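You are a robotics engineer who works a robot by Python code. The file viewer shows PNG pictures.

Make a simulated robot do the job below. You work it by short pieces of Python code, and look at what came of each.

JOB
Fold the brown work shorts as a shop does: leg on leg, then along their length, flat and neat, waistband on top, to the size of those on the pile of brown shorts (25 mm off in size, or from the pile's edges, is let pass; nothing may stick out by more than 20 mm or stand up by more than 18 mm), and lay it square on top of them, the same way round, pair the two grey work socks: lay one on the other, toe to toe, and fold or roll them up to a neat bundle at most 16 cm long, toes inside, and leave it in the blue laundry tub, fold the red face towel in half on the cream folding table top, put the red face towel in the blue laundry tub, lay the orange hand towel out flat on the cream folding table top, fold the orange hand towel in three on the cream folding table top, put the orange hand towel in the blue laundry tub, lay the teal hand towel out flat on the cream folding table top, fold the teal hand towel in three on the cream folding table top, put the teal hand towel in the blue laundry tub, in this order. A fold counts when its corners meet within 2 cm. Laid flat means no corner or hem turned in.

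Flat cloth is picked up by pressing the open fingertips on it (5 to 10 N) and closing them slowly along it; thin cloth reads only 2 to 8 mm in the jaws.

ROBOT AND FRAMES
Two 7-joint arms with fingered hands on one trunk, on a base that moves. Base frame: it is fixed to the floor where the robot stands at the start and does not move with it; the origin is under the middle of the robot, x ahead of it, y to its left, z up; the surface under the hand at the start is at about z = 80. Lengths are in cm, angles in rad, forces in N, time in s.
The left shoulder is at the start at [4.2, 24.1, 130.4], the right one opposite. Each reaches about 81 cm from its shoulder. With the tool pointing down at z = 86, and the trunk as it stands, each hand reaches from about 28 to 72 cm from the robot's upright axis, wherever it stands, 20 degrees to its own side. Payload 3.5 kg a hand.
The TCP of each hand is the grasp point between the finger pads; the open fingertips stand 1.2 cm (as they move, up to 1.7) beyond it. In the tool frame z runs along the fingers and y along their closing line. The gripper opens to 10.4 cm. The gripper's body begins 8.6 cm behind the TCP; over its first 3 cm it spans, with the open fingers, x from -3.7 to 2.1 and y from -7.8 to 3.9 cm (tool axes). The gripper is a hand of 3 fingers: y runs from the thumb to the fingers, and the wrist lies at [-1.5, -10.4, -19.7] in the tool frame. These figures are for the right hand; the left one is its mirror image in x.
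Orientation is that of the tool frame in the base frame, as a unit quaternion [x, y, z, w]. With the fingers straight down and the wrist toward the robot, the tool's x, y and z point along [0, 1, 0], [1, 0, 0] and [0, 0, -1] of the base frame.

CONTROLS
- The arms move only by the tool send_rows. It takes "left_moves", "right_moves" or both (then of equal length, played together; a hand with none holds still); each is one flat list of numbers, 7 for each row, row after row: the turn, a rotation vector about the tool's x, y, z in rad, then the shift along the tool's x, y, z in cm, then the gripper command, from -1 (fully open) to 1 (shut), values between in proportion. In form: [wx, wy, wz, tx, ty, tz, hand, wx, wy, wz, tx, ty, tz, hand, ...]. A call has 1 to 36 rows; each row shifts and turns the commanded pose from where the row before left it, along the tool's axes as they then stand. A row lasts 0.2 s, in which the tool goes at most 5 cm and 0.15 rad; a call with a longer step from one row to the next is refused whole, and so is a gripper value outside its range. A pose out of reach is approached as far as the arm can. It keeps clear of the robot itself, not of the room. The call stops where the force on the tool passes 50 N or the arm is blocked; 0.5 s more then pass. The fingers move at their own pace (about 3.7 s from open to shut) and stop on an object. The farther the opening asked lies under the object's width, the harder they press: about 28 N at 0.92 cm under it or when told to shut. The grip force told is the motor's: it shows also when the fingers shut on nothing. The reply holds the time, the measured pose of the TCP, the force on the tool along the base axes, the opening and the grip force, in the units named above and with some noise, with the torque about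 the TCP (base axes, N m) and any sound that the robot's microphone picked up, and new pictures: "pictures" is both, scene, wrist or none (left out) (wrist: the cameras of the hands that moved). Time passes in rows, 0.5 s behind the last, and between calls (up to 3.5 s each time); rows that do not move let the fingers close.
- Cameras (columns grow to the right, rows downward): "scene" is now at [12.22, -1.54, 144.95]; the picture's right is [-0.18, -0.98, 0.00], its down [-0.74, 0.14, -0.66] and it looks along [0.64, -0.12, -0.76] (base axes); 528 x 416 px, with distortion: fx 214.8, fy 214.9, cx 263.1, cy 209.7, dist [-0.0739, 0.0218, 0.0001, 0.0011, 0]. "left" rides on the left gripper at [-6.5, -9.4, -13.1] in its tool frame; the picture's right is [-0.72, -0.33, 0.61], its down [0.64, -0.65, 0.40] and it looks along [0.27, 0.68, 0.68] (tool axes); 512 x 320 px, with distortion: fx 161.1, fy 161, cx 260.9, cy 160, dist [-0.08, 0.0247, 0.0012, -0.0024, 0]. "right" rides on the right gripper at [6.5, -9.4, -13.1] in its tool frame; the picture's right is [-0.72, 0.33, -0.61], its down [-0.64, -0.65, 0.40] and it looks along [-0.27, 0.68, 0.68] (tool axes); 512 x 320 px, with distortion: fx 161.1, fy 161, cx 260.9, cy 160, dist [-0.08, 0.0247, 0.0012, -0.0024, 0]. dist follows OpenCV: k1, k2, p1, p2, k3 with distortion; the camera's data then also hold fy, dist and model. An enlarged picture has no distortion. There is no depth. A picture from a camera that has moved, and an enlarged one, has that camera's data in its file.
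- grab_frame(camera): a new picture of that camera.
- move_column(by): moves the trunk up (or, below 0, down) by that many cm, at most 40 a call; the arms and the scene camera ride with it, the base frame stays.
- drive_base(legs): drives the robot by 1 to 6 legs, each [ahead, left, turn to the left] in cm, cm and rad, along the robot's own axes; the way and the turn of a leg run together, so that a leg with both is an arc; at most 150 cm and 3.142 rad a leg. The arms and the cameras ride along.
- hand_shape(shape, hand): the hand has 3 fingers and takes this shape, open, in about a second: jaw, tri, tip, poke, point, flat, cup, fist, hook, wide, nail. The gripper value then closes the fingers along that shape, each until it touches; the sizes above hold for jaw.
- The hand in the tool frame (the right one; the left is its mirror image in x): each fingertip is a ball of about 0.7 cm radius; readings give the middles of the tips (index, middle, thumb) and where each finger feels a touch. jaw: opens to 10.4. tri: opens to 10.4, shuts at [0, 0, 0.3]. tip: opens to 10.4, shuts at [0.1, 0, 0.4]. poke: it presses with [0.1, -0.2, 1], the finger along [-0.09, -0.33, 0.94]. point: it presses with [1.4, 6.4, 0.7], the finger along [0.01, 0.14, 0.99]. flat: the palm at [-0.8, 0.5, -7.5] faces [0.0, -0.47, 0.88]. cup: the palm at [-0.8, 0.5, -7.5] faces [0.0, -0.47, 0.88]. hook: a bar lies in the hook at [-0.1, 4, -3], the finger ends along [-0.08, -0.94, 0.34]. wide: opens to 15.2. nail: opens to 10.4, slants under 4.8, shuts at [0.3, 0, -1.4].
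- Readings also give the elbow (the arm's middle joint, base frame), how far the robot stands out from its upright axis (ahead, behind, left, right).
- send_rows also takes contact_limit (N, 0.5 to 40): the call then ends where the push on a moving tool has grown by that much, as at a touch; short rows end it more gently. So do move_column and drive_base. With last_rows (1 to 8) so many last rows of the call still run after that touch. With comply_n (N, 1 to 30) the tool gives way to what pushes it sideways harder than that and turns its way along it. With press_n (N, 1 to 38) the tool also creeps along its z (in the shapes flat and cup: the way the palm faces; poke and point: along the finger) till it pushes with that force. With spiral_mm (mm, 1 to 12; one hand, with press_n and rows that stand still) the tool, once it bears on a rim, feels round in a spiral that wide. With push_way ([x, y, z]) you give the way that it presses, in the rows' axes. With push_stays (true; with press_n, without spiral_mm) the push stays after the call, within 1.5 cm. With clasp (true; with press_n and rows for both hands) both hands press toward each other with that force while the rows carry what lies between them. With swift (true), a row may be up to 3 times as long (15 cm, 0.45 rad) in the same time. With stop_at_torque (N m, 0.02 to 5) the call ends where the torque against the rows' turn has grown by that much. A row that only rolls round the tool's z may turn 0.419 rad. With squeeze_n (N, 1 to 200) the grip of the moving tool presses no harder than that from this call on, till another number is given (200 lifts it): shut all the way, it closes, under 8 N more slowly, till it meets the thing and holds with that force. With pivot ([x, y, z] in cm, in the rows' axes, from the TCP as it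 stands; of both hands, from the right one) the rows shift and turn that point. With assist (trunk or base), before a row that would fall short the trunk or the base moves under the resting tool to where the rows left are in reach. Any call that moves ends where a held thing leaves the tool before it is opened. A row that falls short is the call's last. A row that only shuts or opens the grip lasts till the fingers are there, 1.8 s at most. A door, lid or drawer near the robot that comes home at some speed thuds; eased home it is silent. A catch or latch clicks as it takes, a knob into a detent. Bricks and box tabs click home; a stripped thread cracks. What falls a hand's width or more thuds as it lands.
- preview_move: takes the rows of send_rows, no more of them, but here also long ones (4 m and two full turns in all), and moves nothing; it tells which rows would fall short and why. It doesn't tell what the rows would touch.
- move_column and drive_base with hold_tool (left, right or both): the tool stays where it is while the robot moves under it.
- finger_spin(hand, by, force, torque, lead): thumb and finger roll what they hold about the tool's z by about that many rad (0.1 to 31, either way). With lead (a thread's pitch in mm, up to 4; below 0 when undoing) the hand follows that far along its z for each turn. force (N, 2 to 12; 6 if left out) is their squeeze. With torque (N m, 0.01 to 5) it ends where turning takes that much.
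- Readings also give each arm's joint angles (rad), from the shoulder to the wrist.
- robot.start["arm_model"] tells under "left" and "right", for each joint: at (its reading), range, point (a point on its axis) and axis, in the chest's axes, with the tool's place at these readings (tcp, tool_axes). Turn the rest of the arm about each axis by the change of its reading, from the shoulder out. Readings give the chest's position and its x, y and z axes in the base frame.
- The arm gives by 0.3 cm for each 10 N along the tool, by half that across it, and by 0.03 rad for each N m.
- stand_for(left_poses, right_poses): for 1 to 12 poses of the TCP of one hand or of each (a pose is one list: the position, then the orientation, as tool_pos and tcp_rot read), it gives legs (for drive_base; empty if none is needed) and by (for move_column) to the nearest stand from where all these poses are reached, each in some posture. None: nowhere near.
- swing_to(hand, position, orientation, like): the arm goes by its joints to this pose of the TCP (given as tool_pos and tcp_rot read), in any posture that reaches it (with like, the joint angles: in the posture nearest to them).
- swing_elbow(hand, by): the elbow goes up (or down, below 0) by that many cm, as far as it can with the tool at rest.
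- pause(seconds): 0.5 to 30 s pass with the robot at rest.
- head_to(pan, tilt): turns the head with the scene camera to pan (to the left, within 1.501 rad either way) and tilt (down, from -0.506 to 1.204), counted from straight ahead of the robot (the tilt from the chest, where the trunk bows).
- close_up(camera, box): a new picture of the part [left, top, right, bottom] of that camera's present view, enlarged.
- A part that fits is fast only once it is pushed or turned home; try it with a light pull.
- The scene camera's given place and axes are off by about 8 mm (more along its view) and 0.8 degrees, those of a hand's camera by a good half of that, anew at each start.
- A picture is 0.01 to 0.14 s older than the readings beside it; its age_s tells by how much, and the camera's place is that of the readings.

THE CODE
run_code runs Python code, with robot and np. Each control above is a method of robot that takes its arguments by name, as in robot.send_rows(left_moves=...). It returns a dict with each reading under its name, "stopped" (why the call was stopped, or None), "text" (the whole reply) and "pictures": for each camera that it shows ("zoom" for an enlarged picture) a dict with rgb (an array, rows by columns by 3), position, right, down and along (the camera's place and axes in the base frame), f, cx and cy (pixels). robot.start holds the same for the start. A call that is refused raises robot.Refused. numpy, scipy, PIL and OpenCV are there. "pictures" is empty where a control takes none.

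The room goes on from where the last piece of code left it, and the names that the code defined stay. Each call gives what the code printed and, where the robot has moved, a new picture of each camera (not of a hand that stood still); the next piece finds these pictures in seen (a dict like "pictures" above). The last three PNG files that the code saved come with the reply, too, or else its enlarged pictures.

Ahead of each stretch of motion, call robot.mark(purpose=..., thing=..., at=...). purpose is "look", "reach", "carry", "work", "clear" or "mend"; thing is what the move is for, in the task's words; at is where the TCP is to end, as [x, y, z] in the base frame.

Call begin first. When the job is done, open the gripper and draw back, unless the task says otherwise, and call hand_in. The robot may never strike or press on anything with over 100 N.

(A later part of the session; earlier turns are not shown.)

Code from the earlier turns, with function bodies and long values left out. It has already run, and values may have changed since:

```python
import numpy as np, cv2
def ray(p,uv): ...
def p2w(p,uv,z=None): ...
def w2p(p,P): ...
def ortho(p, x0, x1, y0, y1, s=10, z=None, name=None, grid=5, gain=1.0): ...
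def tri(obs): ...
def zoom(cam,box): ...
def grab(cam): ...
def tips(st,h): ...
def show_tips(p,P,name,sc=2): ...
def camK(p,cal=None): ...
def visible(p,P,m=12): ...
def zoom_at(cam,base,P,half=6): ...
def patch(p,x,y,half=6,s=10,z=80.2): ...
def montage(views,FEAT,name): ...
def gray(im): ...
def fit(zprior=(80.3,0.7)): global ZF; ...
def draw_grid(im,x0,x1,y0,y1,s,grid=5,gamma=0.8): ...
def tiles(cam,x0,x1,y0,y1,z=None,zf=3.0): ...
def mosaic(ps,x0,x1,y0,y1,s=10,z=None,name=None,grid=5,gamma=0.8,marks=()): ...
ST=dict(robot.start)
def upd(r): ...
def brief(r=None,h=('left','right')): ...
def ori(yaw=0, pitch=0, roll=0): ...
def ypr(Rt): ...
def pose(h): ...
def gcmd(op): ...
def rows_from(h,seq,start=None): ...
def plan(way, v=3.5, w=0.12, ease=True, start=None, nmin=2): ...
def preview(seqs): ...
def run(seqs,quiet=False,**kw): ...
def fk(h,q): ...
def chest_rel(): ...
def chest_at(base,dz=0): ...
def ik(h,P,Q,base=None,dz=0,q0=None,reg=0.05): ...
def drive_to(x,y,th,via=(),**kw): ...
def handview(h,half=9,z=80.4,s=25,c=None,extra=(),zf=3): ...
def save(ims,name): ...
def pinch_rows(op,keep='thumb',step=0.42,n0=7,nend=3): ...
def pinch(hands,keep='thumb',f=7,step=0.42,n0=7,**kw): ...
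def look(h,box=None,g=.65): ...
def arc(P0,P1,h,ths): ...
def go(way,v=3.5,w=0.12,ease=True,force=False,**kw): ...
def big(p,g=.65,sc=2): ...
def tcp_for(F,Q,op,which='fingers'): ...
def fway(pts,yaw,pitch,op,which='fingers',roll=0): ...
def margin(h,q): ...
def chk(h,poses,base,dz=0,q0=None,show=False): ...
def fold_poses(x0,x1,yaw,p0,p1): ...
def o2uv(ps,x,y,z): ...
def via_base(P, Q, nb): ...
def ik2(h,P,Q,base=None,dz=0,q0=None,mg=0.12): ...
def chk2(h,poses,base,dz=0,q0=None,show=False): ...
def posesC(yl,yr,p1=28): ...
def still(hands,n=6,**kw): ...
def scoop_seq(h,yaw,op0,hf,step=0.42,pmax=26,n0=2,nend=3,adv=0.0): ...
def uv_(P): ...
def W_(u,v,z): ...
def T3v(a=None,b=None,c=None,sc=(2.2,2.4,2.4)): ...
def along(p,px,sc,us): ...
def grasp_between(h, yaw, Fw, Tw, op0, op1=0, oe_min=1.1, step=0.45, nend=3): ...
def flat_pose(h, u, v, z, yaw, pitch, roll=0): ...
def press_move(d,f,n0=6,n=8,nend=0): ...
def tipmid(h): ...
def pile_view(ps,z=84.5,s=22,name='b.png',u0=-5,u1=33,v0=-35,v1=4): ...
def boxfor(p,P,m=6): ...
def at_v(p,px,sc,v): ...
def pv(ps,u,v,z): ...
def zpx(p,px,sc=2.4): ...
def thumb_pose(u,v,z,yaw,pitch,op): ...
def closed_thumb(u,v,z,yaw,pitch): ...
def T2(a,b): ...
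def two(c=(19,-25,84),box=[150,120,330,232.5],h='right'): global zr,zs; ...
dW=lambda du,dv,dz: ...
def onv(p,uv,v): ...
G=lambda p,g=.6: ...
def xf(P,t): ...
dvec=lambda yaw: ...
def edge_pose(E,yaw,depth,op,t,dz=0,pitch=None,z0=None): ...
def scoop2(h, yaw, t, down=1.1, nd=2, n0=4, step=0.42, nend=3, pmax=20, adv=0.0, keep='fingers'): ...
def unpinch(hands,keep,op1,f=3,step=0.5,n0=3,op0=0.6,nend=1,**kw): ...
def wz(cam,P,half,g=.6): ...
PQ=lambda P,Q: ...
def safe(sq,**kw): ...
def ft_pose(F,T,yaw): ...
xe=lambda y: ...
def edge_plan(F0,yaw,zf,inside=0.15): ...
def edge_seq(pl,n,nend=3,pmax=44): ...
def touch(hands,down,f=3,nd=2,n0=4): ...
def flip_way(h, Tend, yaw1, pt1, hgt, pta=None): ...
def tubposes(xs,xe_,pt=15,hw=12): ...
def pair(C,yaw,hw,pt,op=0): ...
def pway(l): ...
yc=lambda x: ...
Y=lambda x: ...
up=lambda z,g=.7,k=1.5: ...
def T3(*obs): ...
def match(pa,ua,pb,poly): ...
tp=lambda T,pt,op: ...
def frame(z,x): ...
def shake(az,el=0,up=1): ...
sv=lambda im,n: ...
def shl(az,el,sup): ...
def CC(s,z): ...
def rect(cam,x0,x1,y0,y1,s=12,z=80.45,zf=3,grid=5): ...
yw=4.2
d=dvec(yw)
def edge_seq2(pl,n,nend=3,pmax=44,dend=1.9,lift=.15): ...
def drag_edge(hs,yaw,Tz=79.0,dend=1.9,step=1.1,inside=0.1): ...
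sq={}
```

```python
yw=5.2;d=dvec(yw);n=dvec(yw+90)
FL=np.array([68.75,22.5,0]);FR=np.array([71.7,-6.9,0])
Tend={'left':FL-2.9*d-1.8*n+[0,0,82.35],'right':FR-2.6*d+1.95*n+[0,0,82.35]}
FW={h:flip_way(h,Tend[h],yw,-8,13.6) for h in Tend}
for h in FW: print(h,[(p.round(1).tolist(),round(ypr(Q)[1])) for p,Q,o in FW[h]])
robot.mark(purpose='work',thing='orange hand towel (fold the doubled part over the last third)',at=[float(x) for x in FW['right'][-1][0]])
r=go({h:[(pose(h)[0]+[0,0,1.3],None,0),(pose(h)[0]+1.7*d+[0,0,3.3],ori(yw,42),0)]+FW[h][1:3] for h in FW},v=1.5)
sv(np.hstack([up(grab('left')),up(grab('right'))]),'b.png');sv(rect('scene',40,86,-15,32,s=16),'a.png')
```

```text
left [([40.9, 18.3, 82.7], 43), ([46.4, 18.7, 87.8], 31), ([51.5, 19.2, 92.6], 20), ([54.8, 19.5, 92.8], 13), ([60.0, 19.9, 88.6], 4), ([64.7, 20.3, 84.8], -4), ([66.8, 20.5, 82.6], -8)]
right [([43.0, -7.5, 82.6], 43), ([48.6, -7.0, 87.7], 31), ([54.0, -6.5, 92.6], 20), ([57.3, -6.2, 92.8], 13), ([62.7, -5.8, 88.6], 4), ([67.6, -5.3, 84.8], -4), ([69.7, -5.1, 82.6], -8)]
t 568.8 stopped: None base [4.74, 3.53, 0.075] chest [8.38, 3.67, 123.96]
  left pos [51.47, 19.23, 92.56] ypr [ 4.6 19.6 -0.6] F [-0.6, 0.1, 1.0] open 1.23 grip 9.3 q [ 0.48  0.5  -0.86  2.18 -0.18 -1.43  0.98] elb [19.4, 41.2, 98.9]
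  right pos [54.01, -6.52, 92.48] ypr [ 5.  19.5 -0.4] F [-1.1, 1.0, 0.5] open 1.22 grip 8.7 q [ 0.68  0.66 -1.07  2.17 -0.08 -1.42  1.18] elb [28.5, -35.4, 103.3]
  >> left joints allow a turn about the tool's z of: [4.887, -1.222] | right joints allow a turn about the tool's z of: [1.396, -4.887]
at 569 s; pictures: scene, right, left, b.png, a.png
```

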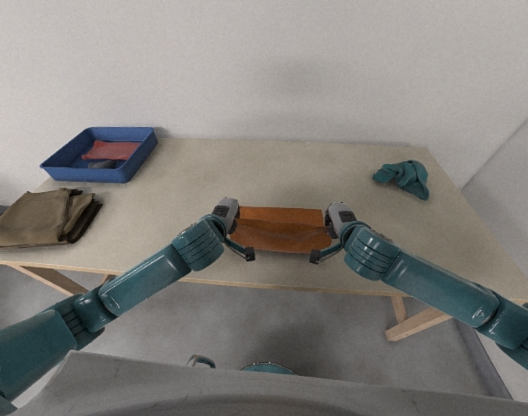

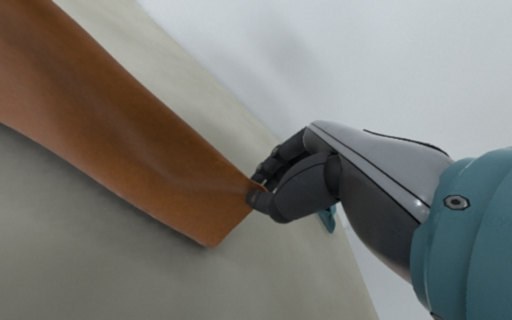

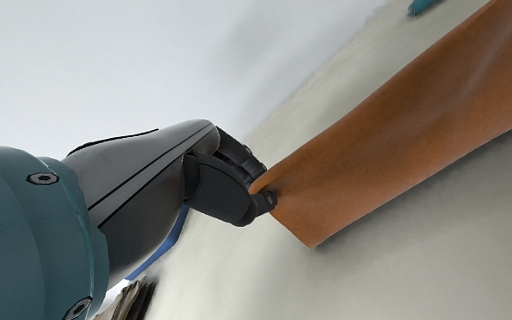

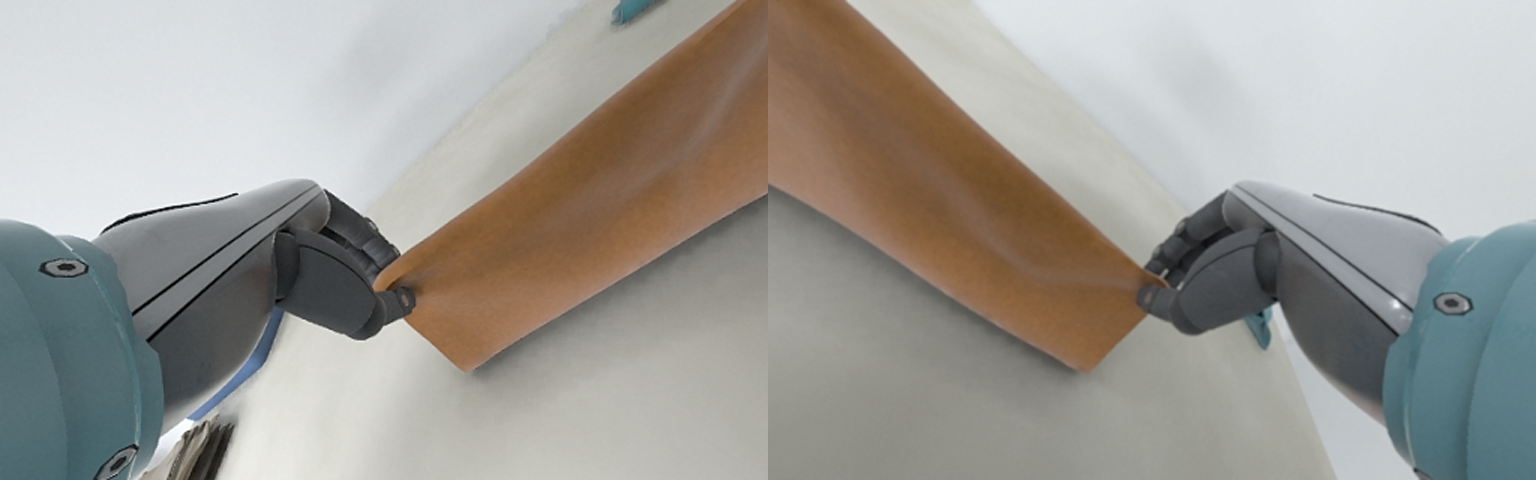

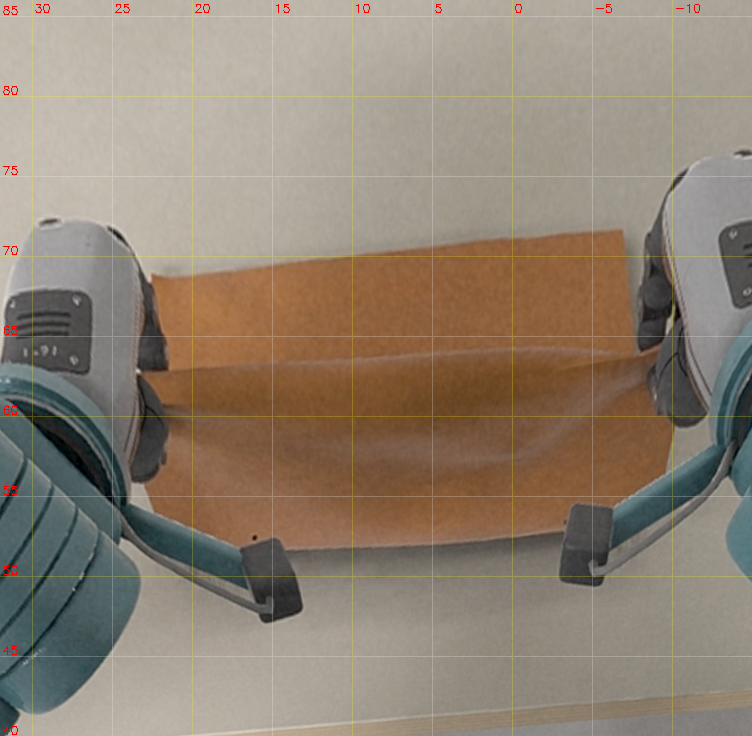

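```python
FW['right'][-1]=(FW['right'][-1][0]+0.2*d,)+FW['right'][-1][1:]
r=go({h:FW[h][3:] for h in FW},v=1.5)
sv(np.hstack([look('left',[170,60,400,250]),look('right',[130,60,360,250])]),'b.png');sv(rect('scene',40,86,-15,32,s=16),'a.png')
```

```text
t 572.4 stopped: None base [4.73, 3.53, 0.075] chest [8.36, 3.67, 124.02]
  left pos [66.79, 20.63, 82.62] ypr [ 5.3 -7.8  0.4] F [0.1, 0.2, -0.1] open 1.22 grip 8.8 q [ 0.98  0.11 -0.76  0.89  0.35 -1.13  0.56] elb [32.9, 30.9, 106.0]
  right pos [69.84, -5.11, 82.6] ypr [ 5.1 -7.9  0.2] F [-0.6, 0.1, 0.2] open 1.21 grip 8.9 q [ 1.09  0.16 -1.    0.8   0.58 -1.02  0.59] elb [38.3, -20.7, 108.4]
  >> left joints allow a turn about the tool's z of: [0.698, -0.698] | right joints allow a turn about the tool's z of: [0.524, -0.524]
at 573 s; pictures: scene, right, left, b.png, a.png
```

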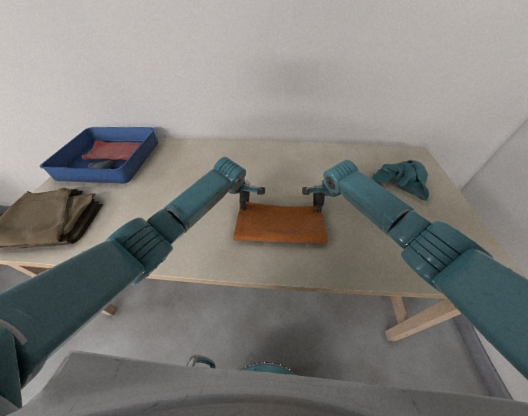

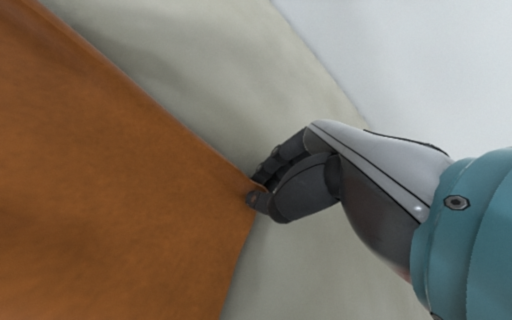

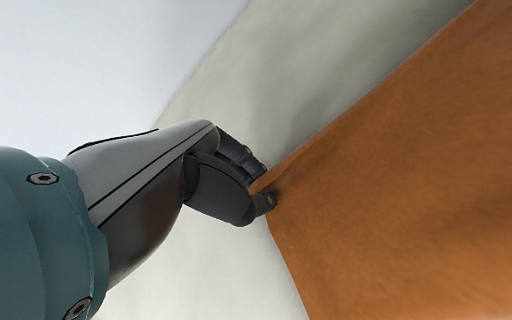

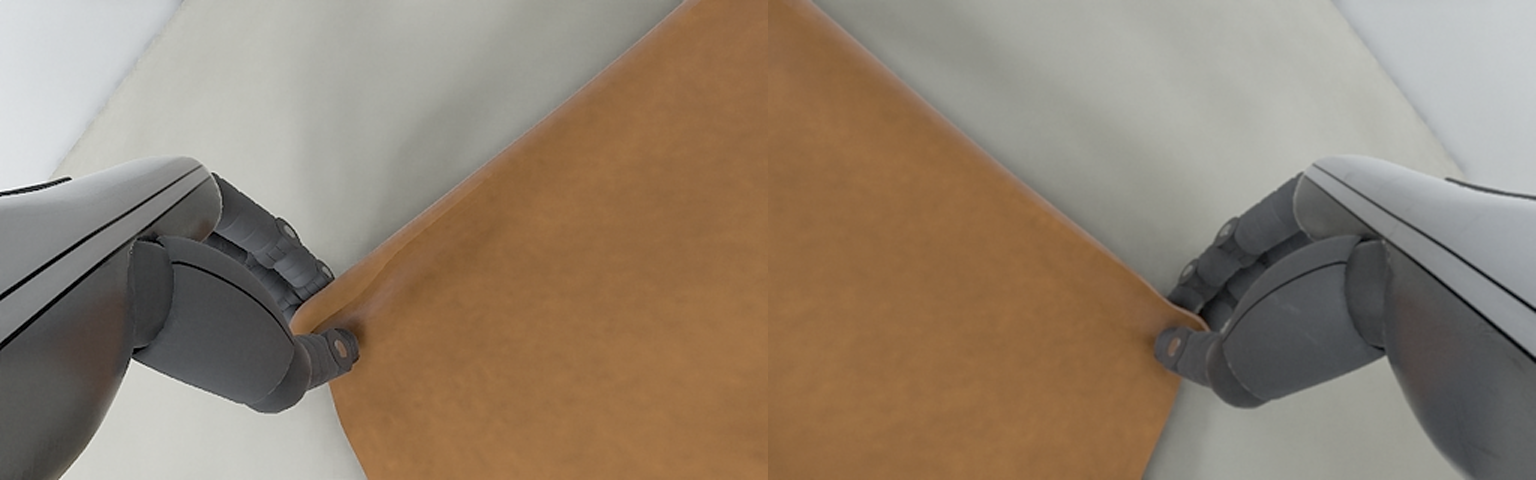

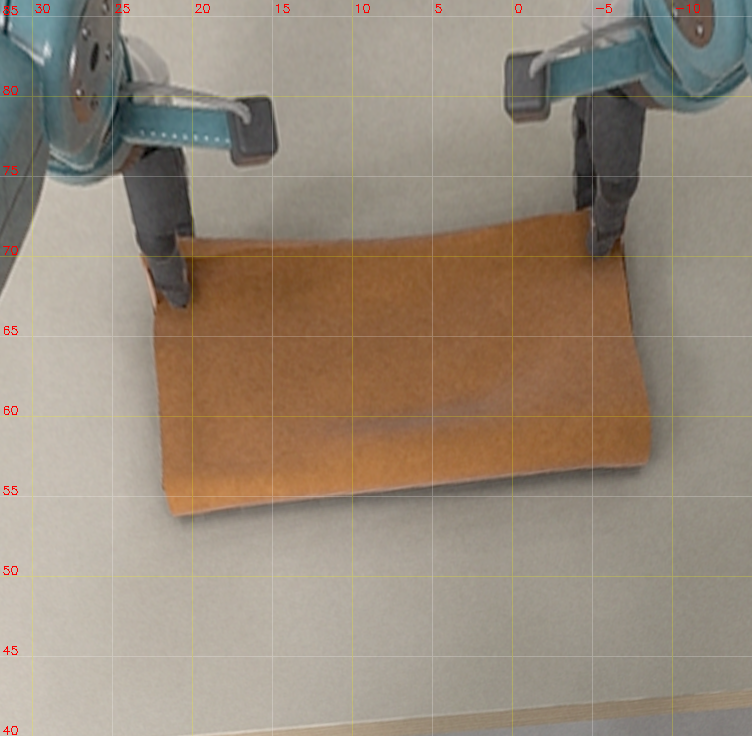

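```python
s1={};way={}
C2={'left':np.array([53.6,21.3,0]),'right':np.array([56.8,-8.2,0])}
for h in('left','right'):
    p1,Q1=pose(h);s1[h]=[(p1+Q1.apply([0,max(0,o-.9)/2,0])+[0,0,.06*(o-.9)],Q1,o) for o in (1.4,1.9,2.4,2.9,3.4,3.9,3.9)]
    p=s1[h][-1][0];Q2=ori(yw,5);F=C2[h]+3.6*d+(-2.6 if h=='left' else 2.6)*n
    way[h]=[(p+[0,0,2.6]-0.3*d,Q1,4.2),(p+[0,0,5]-6*d,ori(yw,-2),4.6),(tcp_for(F+[0,0,87.5],Q2,5.2),Q2,5.2)]
s2=plan(way,v=1.7,start={h:s1[h][-1] for h in s1})
robot.mark(purpose='clear',thing='orange hand towel',at=[float(x) for x in way['right'][-1][0]])
r=safe({h:s1[h]+s2[h] for h in s1})
sv(np.hstack([up(grab('left')),up(grab('right'))]),'b.png');sv(rect('scene',40,86,-15,32,s=16,z=81),'a.png')
```

```text
t 577.0 stopped: None base [4.74, 3.53, 0.075] chest [8.37, 3.67, 124.01]
  left pos [54.11, 18.71, 87.6] ypr [ 5.4  4.7 -0.1] F [-0.3, 0.5, 0.8] open 5.1 grip 0.1 q [ 0.6   0.39 -0.83  1.89  0.08 -1.45  0.9 ] elb [23.1, 38.6, 99.5]
  right pos [56.9, -5.62, 87.63] ypr [4.9 5.  0.2] F [-0.3, 1.0, -0.3] open 4.97 grip 0.0 q [ 0.79  0.56 -1.06  1.87  0.23 -1.36  1.08] elb [31.3, -32.5, 103.9]
  >> left joints allow a turn about the tool's z of: [3.665, -1.222] | right joints allow a turn about the tool's z of: [1.047, -3.491]
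at 577 s; pictures: scene, right, left, b.png, a.png
```

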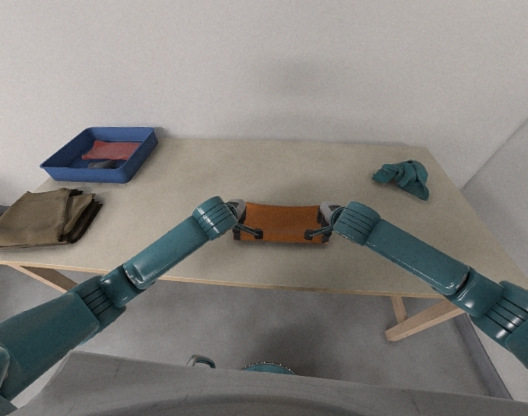

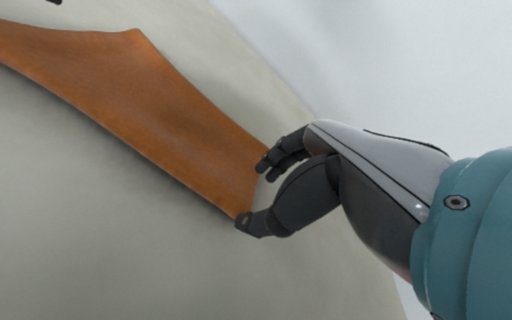

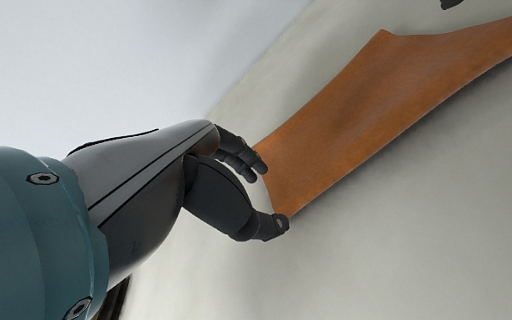

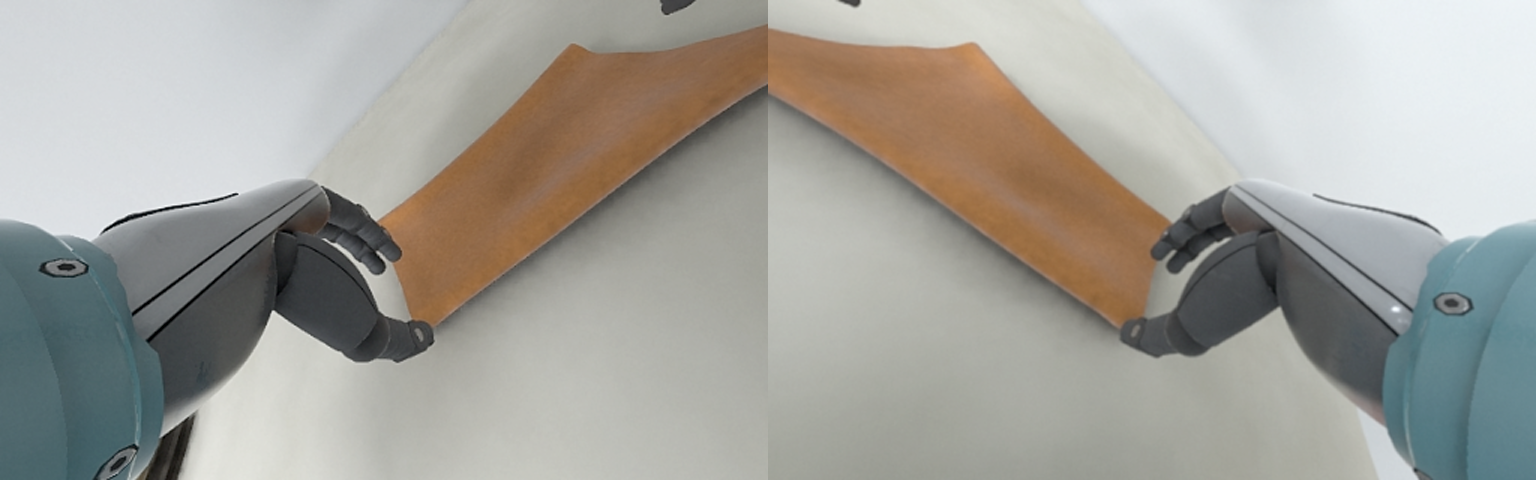

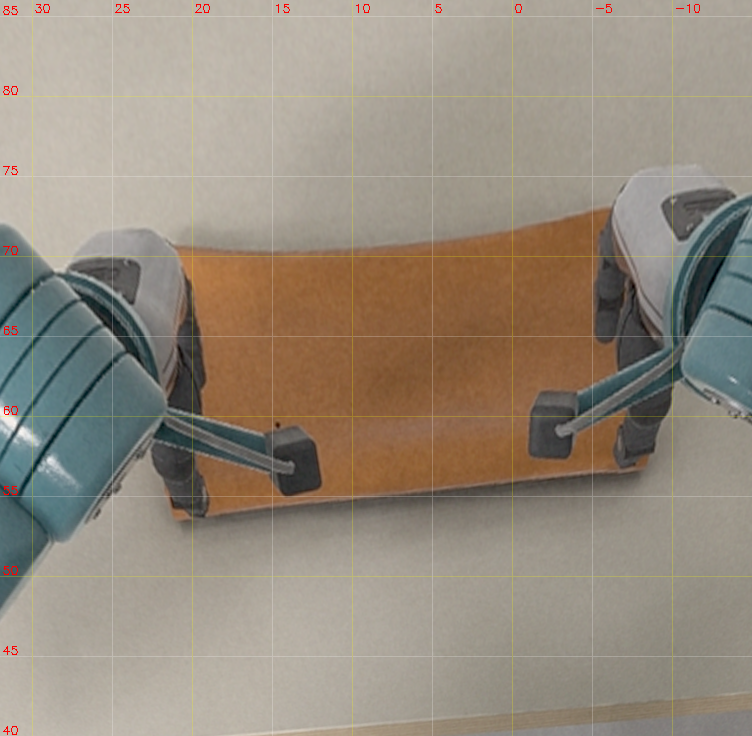

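```python
zl=wz('left',[71,-6.5,82],30);zr=wz('right',[68.5,22,82],30)
sv(np.hstack([up(zl),up(zr)]),'b.png')
zl2=wz('left',[69,21.5,82],30);zr2=wz('right',[72,-6,82],30)
sv(np.hstack([up(zl2),up(zr2)]),'c.png')
```

```text
at 577 s; pictures: b.png, c.png
```

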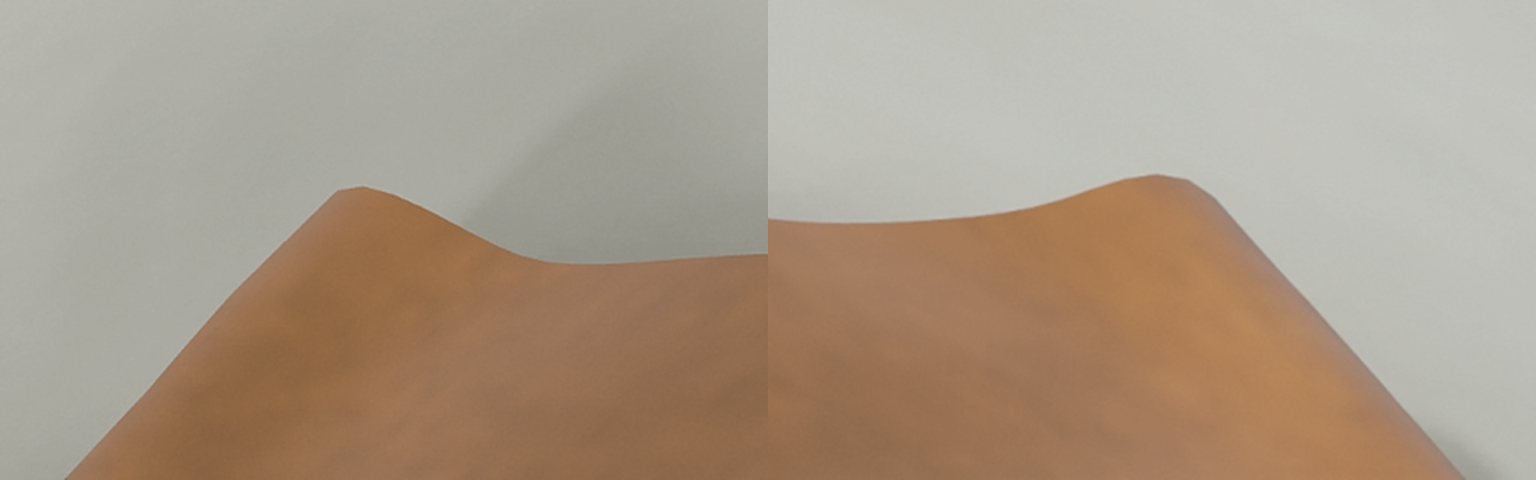

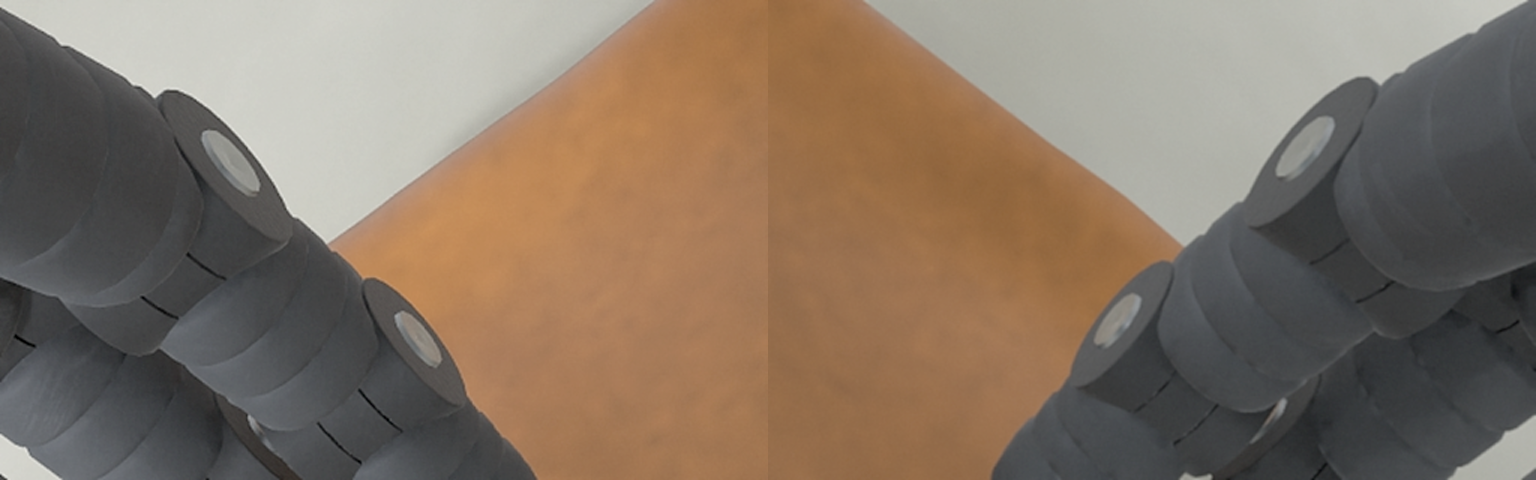

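```python
def onplane(p,uv,P0,N):
    c,v=ray(p,np.array(uv,float)/1.5);v=v[0];N=np.array(N,float);return (c+v*((np.array(P0)-c)@N/(v@N))).round(2)
for uv in [(340,190),(362,186),(400,196),(530,260),(700,258)]: print('R side',uv,onplane(zl,uv,FR,n))
for uv in [(445,197),(420,180),(388,174),(355,180),(250,210),(80,222)]: print('L side',uv,onplane(zr,uv,FL,n))
print(zl['position'],zr['position'])
zs=zoom('scene',[235,180,335,259]);sv(up(zs),'a.png')
```

```text
R side (340, 190) [72.26 -6.85 82.17]
R side (362, 186) [71.93 -6.88 82.21]
R side (400, 196) [71.39 -6.93 82.07]
R side (530, 260) [69.68 -7.08 81.23]
R side (700, 258) [67.59 -7.27 81.25]
L side (445, 197) [69.94 22.61 82.08]
L side (420, 180) [69.53 22.57 82.29]
L side (388, 174) [69.06 22.53 82.35]
L side (355, 180) [68.6  22.49 82.26]
L side (250, 210) [67.24 22.36 81.87]
L side (80, 222) [65.21 22.18 81.7 ]
[44.35 11.33 99.95] [46.03 -0.17 99.86]
at 577 s; pictures: a.png
```

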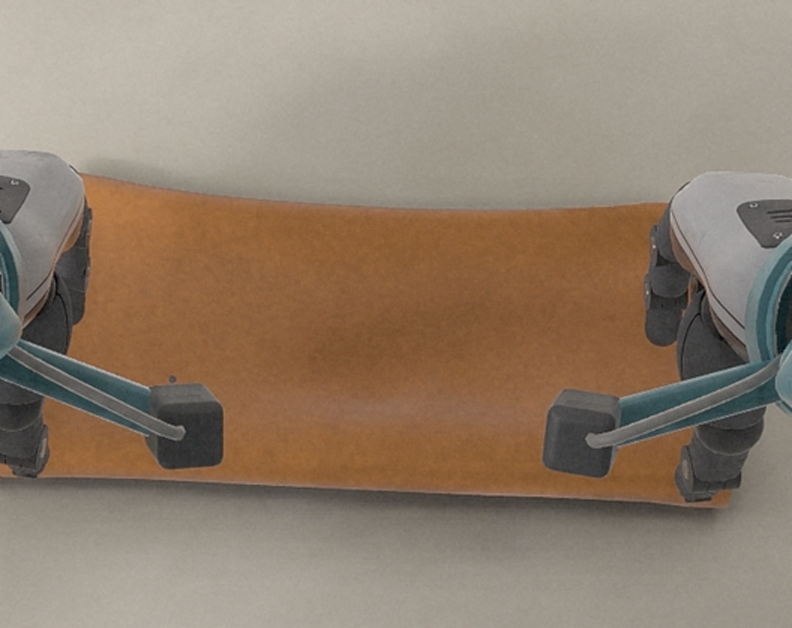

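```python
upd(robot.pause(seconds=1.0))
C2={'left':np.array([53.4,21.3,0]),'right':np.array([56.5,-8.2,0])}
F0={h:C2[h]+4.2*d+(-4.0 if h=='left' else 4.0)*n+[0,0,81.42] for h in C2}
Q1=ori(yw,0)
robot.mark(purpose='reach',thing='orange hand towel (near edge, to carry it)',at=[float(x) for x in tcp_for(F0['right'],Q1,5.0)])
r=go({h:[(tcp_for(F0[h]+[0,0,2.5],Q1,5.0),Q1,5.0),(tcp_for(F0[h],Q1,5.0),Q1,5.0)] for h in F0},v=1.0)
print(tips(ST,'left').round(2),tips(ST,'right').round(2))
sv(np.hstack([look('left'),look('right')]),'b.png')
```

```text
t 580.2 stopped: None base [4.73, 3.53, 0.075] chest [8.29, 3.67, 123.96]
  left pos [54.84, 17.39, 81.93] ypr [ 4.9  0.6 -0.1] F [-1.0, 0.6, 5.0] open 5.02 grip 0.0 q [ 0.6   0.33 -0.87  1.67  0.09 -1.32  0.9 ] elb [23.5, 36.7, 99.0]
  right pos [57.17, -4.04, 82.01] ypr [ 5.3  0.4 -0.1] F [-0.6, -0.1, 5.1] open 4.96 grip 0.0 q [ 0.77  0.46 -1.08  1.66  0.23 -1.26  1.04] elb [31.4, -29.8, 102.4]
  >> left joints allow a turn about the tool's z of: [2.269, -1.92] | right joints allow a turn about the tool's z of: [1.92, -2.094]
[[58.16 17.08 81.52]
 [57.97 18.8  81.66]
 [51.58 17.13 81.54]] [[60.25 -3.13 81.57]
 [60.43 -4.8  81.62]
 [53.91 -4.26 81.7 ]]
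at 580 s; pictures: scene, right, left, b.png
```

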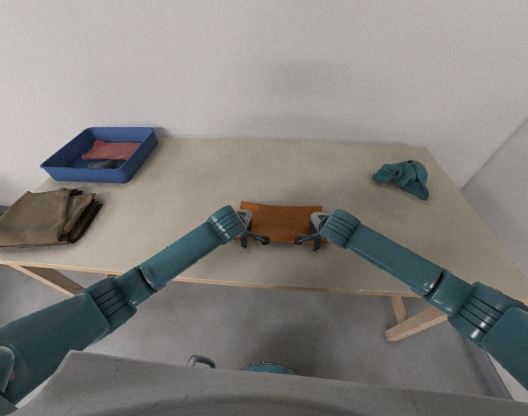

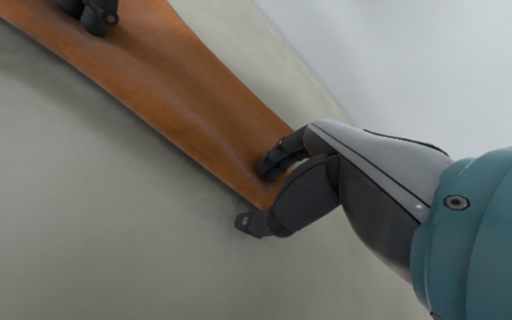

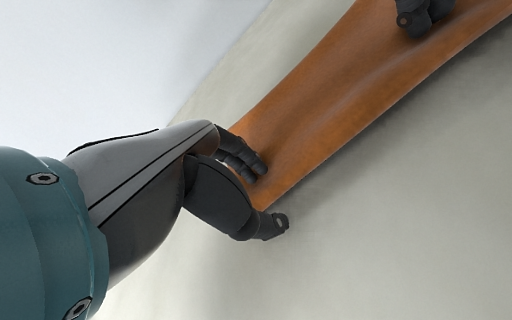

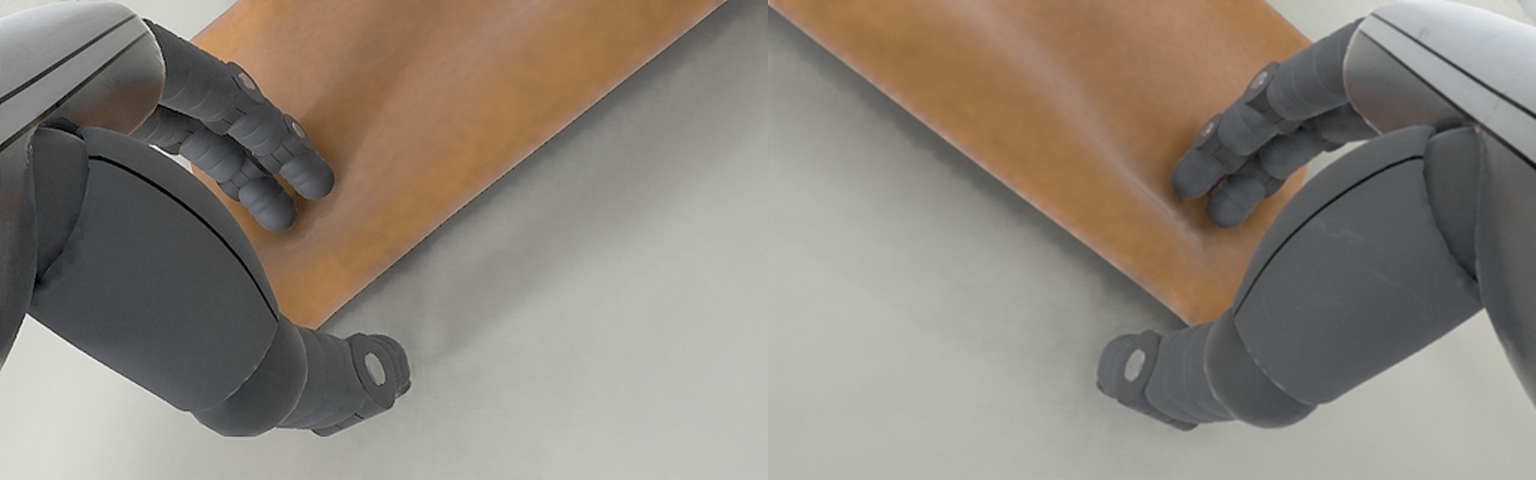

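```python
sq=drag_edge(['left','right'],yw,Tz=79.15,dend=2.3,step=1.3)
robot.mark(purpose='reach',thing='orange hand towel (grip it at the table edge)',at=[float(x) for x in sq['right'][-1][0]])
r=safe(sq,squeeze_n=12)
print(ST['left_fingertips'],ST['right_fingertips'])
sv(np.hstack([look('left'),look('right')]),'b.png');sv(rect('scene',30,70,-15,32,s=16,z=81),'a.png')
```

```text
t 586.6 stopped: None base [4.74, 3.53, 0.075] chest [8.37, 3.68, 123.99]
  left pos [39.5, 15.94, 81.13] ypr [ 4.8 45.5  0.4] F [0.7, 0.0, 5.4] open 1.46 grip 12.2 q [ 0.05  0.5  -1.23  1.85 -1.38 -1.24  1.74] elb [7.2, 39.9, 96.0]
  right pos [41.28, -5.58, 81.18] ypr [ 5.5 45.5 -0.3] F [-1.6, 2.2, 3.1] open 1.39 grip 12.0 q [ 0.22  0.61 -1.42  1.89 -1.28 -1.35  1.82] elb [16.91, -34.9, 97.7]
  >> left joints allow a turn about the tool's z of: [5.061, -1.396] | right joints allow a turn about the tool's z of: [1.92, -5.061]
[[-0.68, 1.25, 0.45], [1.09, 1.32, 0.29], [-0.06, -0.81, 0.18]] [[0.58, 1.39, 0.37], [-1.12, 1.52, 0.4], [0.15, -0.69, 0.06]]
at 587 s; pictures: scene, right, left, b.png, a.png
```

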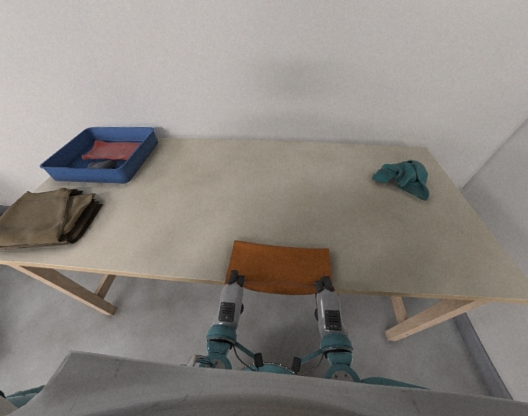

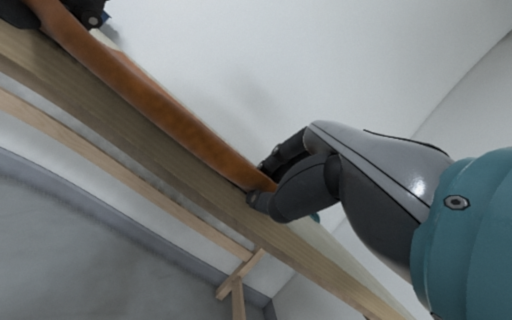

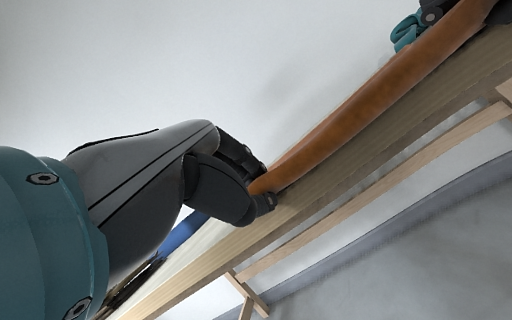

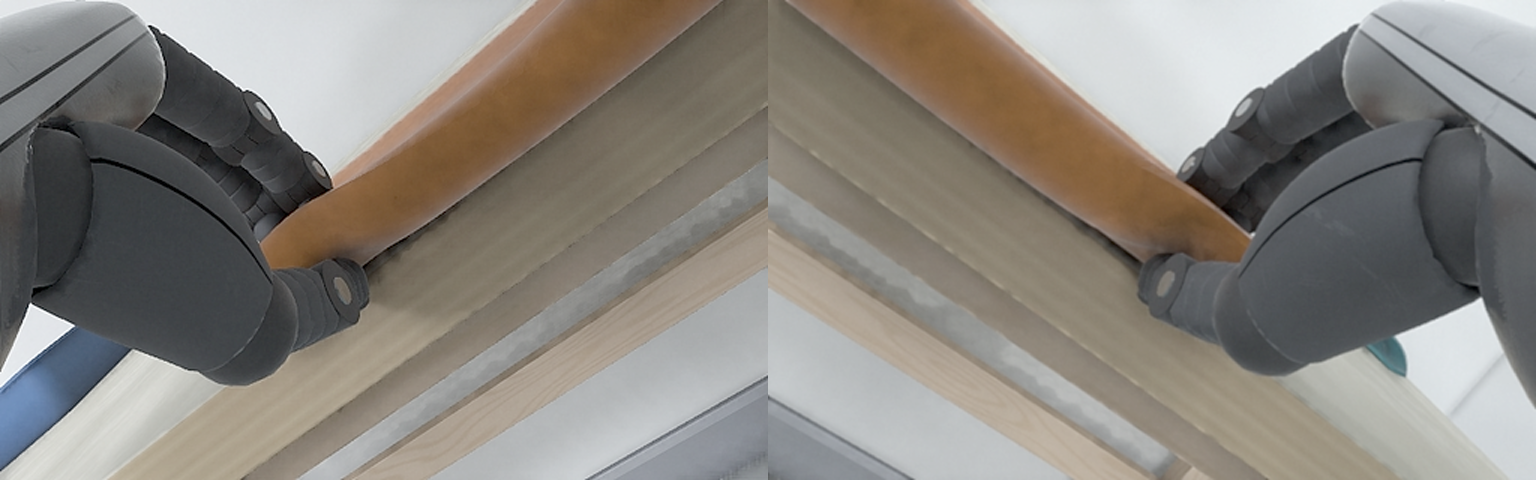

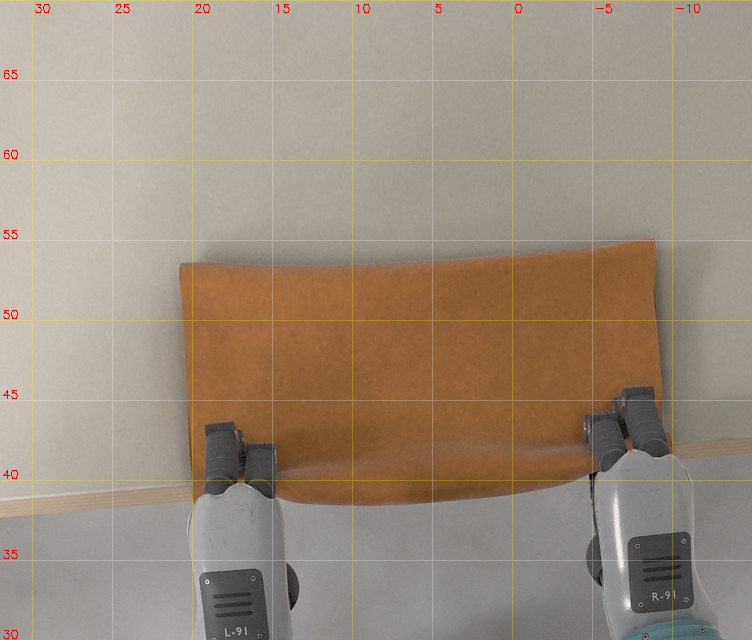

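```python
hw=np.linalg.norm(pose('left')[0]-pose('right')[0])/2;print(hw)
bT=[23.3,71.5,0.26]
def tubposes(z0=81.6):
    return [pair([x,yc(x)-.5,z],4.7,hw,pt) for x,z,pt in [(90,105,42),(101.5,99,42),(101,z0+13,42),(95,z0+7.5,35),(90,z0+2.6,24)]]
for dz in (0,-4,-8):
    for b in ([23.3,71.5,0.26],[24.5,72,0.26]):
        print(dz,b,[ [chk2(h,[x[h][:2]],b,dz) for x in tubposes()] for h in('left','right')])
print(ST['stands out ahead, behind, left, right'] if 'stands out ahead, behind, left, right' in ST else [ (k,v) for k,v in ST.items() if 'stands' in k])
```

```text
10.796773823693817
0 [23.3, 71.5, 0.26] [[0.0, 2.33, 3.25, 0.0, 0.0], [0.0, 0.37, 1.36, 0.0, 0.0]]
0 [24.5, 72, 0.26] [[0.0, 1.13, 2.08, 0.0, 0.0], [0.0, 0.0, 0.22, 0.0, 0.0]]
-4 [23.3, 71.5, 0.26] [[0.0, 0.43, 1.1, 0.0, 0.0], [0.0, 0.0, 0.0, 0.0, 0.0]]
-4 [24.5, 72, 0.26] [[0.0, 0.0, 0.0, 0.0, 0.0], [0.0, 0.0, 0.0, 0.0, 0.0]]
-8 [23.3, 71.5, 0.26] [[0.0, 0.0, 0.0, 0.0, 0.0], [0.0, 0.0, 0.0, 0.0, 0.0]]
-8 [24.5, 72, 0.26] [[0.0, 0.0, 0.0, 0.0, 0.0], [0.0, 0.0, 0.0, 0.0, 0.0]]
[('stands out', [38.0, 24.0, 43.0, 45.0])]
at 587 s; pictures: none, as the robot has not moved
```

```python
C0=(pose('left')[0]+pose('right')[0])/2;y0=np.degrees(np.arctan2(*(pose('left')[0]-pose('right')[0])[[1,0]]))-90;print(C0,y0)
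L=[pair(C0+[0,0,1.5],y0,hw,45),pair(C0+3.2*d+[0,0,5.8],y0,hw+.05,43),pair(C0+10.5*d+[0,0,14],y0-1,hw+.1,40),pair(C0+19*d+[0,1.5,21],y0-5,hw+.15,40),pair([73,12.2,106],-5.9,hw+.15,42)]
robot.mark(purpose='carry',thing='orange hand towel (to the blue laundry tub)',at=[float(x) for x in L[-1]['right'][0]])
r=go(pway(L),v=2.2)
sv(np.hstack([up(grab('left')),up(grab('right'))]),'b.png');sv(up(zoom('scene',[180,90,340,216])),'a.png')
```

```text
[40.39  5.18 81.16] 4.728385465954801
t 591.7 stopped: None base [4.74, 3.53, 0.075] chest [8.38, 3.67, 123.98]
  left pos [74.03, 23.23, 106.09] ypr [-5.5 42.1 -0.4] F [-1.9, -2.4, 2.4] open 1.42 grip 12.1 q [ 0.98  0.48 -0.83  1.52  0.04 -0.72  0.86] elb [30.2, 41.5, 107.6]
  right pos [71.88, 1.3, 106.01] ypr [-5.8 41.9  0.4] F [-2.7, 3.5, 1.1] open 1.13 grip 12.4 q [ 1.02  0.19 -1.    1.54 -0.39 -1.3   1.18] elb [37.1, -21.5, 106.6]
  >> left joints allow a turn about the tool's z of: [0.698, -2.443] | right joints allow a turn about the tool's z of: [1.571, -2.793]
at 593 s; pictures: scene, right, left, b.png, a.png
```

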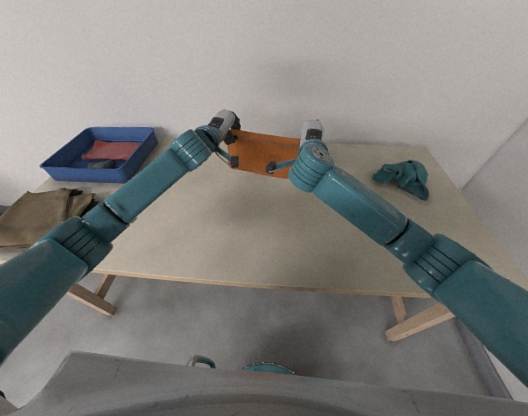

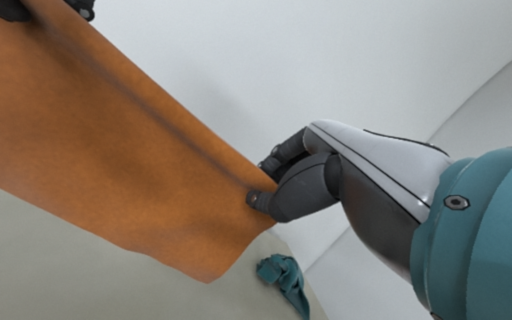

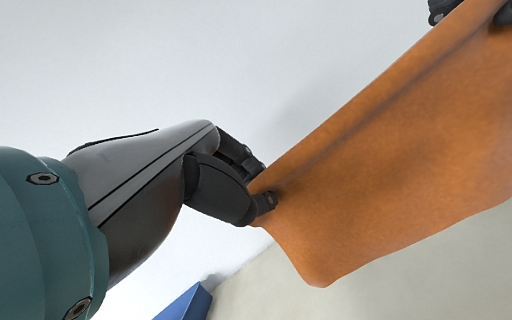

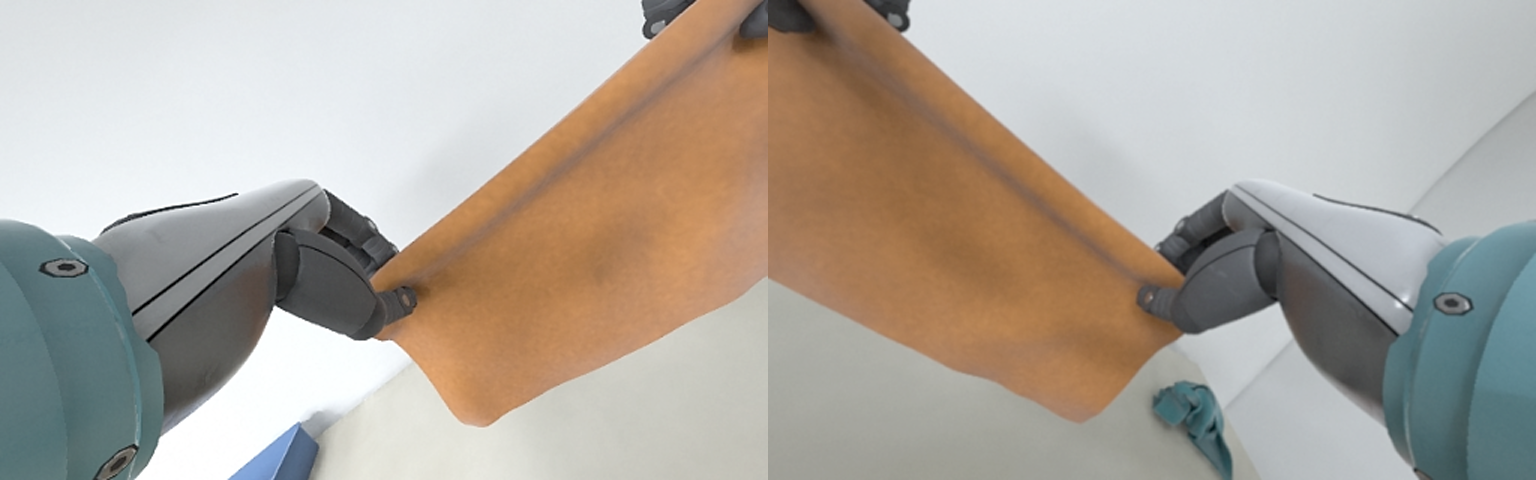

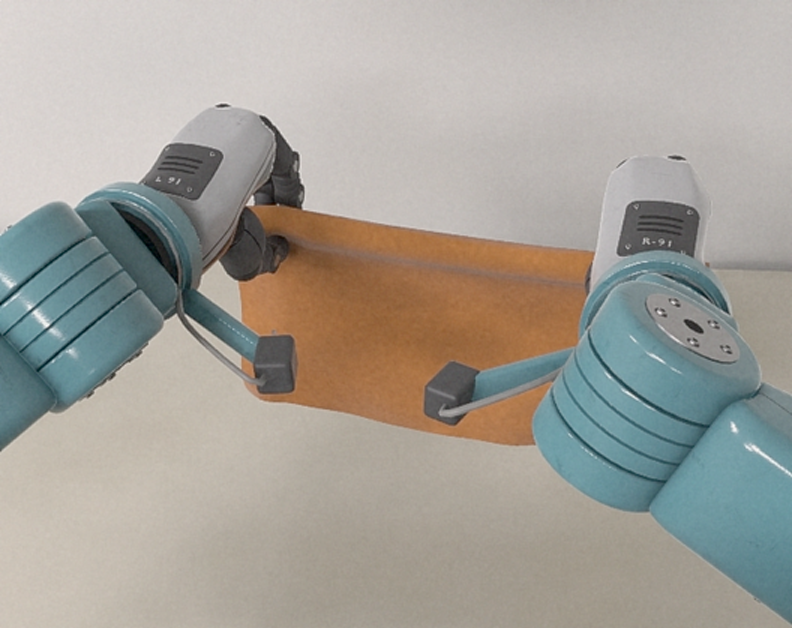

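```python
print(ST['left_fingertips'],ST['right_fingertips'])
r=upd(robot.move_column(by=-7.5,hold_tool='both'));brief()
r=drive_to(23.3,71.5,0.26,via=[(16,30,0.15)])
sv(np.hstack([up(grab('left')),up(grab('right'))]),'b.png');sv(up(grab('scene'),k=2),'a.png')
```

```text
[[-0.67, 1.18, 0.34], [1.07, 1.25, 0.31], [-0.06, -0.81, 0.18]] [[0.6, 1.27, 0.42], [-1.07, 1.3, 0.29], [0.07, -0.85, 0.18]]
t 594.9 stopped: None base [4.73, 3.53, 0.075] chest [10.51, 3.83, 116.6]
  left pos [73.98, 23.23, 106.09] ypr [-5.5 42.1 -0.4] F [-1.7, -2.1, 2.8] open 1.42 grip 12.2 q [ 1.15  0.53 -0.82  1.7   0.19 -0.92  0.81] elb [33.2, 43.3, 103.1]
  right pos [71.87, 1.29, 106.08] ypr [-5.8 42.   0.5] F [-2.2, 3.6, 1.3] open 1.13 grip 12.1 q [ 1.16  0.18 -0.92  1.7  -0.3  -1.47  1.03] elb [40.71, -21.2, 101.4]
legs [[14.174, 25.043, 0.075], [15.603, 39.165, 0.11]]
t 599.3 stopped: None base [23.08, 71.59, 0.264] chest [28.56, 73.08, 116.59]
  left pos [87.35, 103.99, 106.04] ypr [ 5.  42.  -0.1] F [-1.2, -1.8, 2.7] open 1.41 grip 11.8 q [ 1.15  0.53 -0.82  1.69  0.19 -0.91  0.81] elb [43.5, 116.1, 103.1]
  right pos [89.33, 82.03, 105.99] ypr [ 4.7 41.9  0.5] F [-3.2, 3.2, 0.8] open 1.13 grip 12.8 q [ 1.16  0.18 -0.93  1.7  -0.3  -1.47  1.03] elb [62.8, 54.2, 101.4]
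at 600 s; pictures: scene, right, left, b.png, a.png
```

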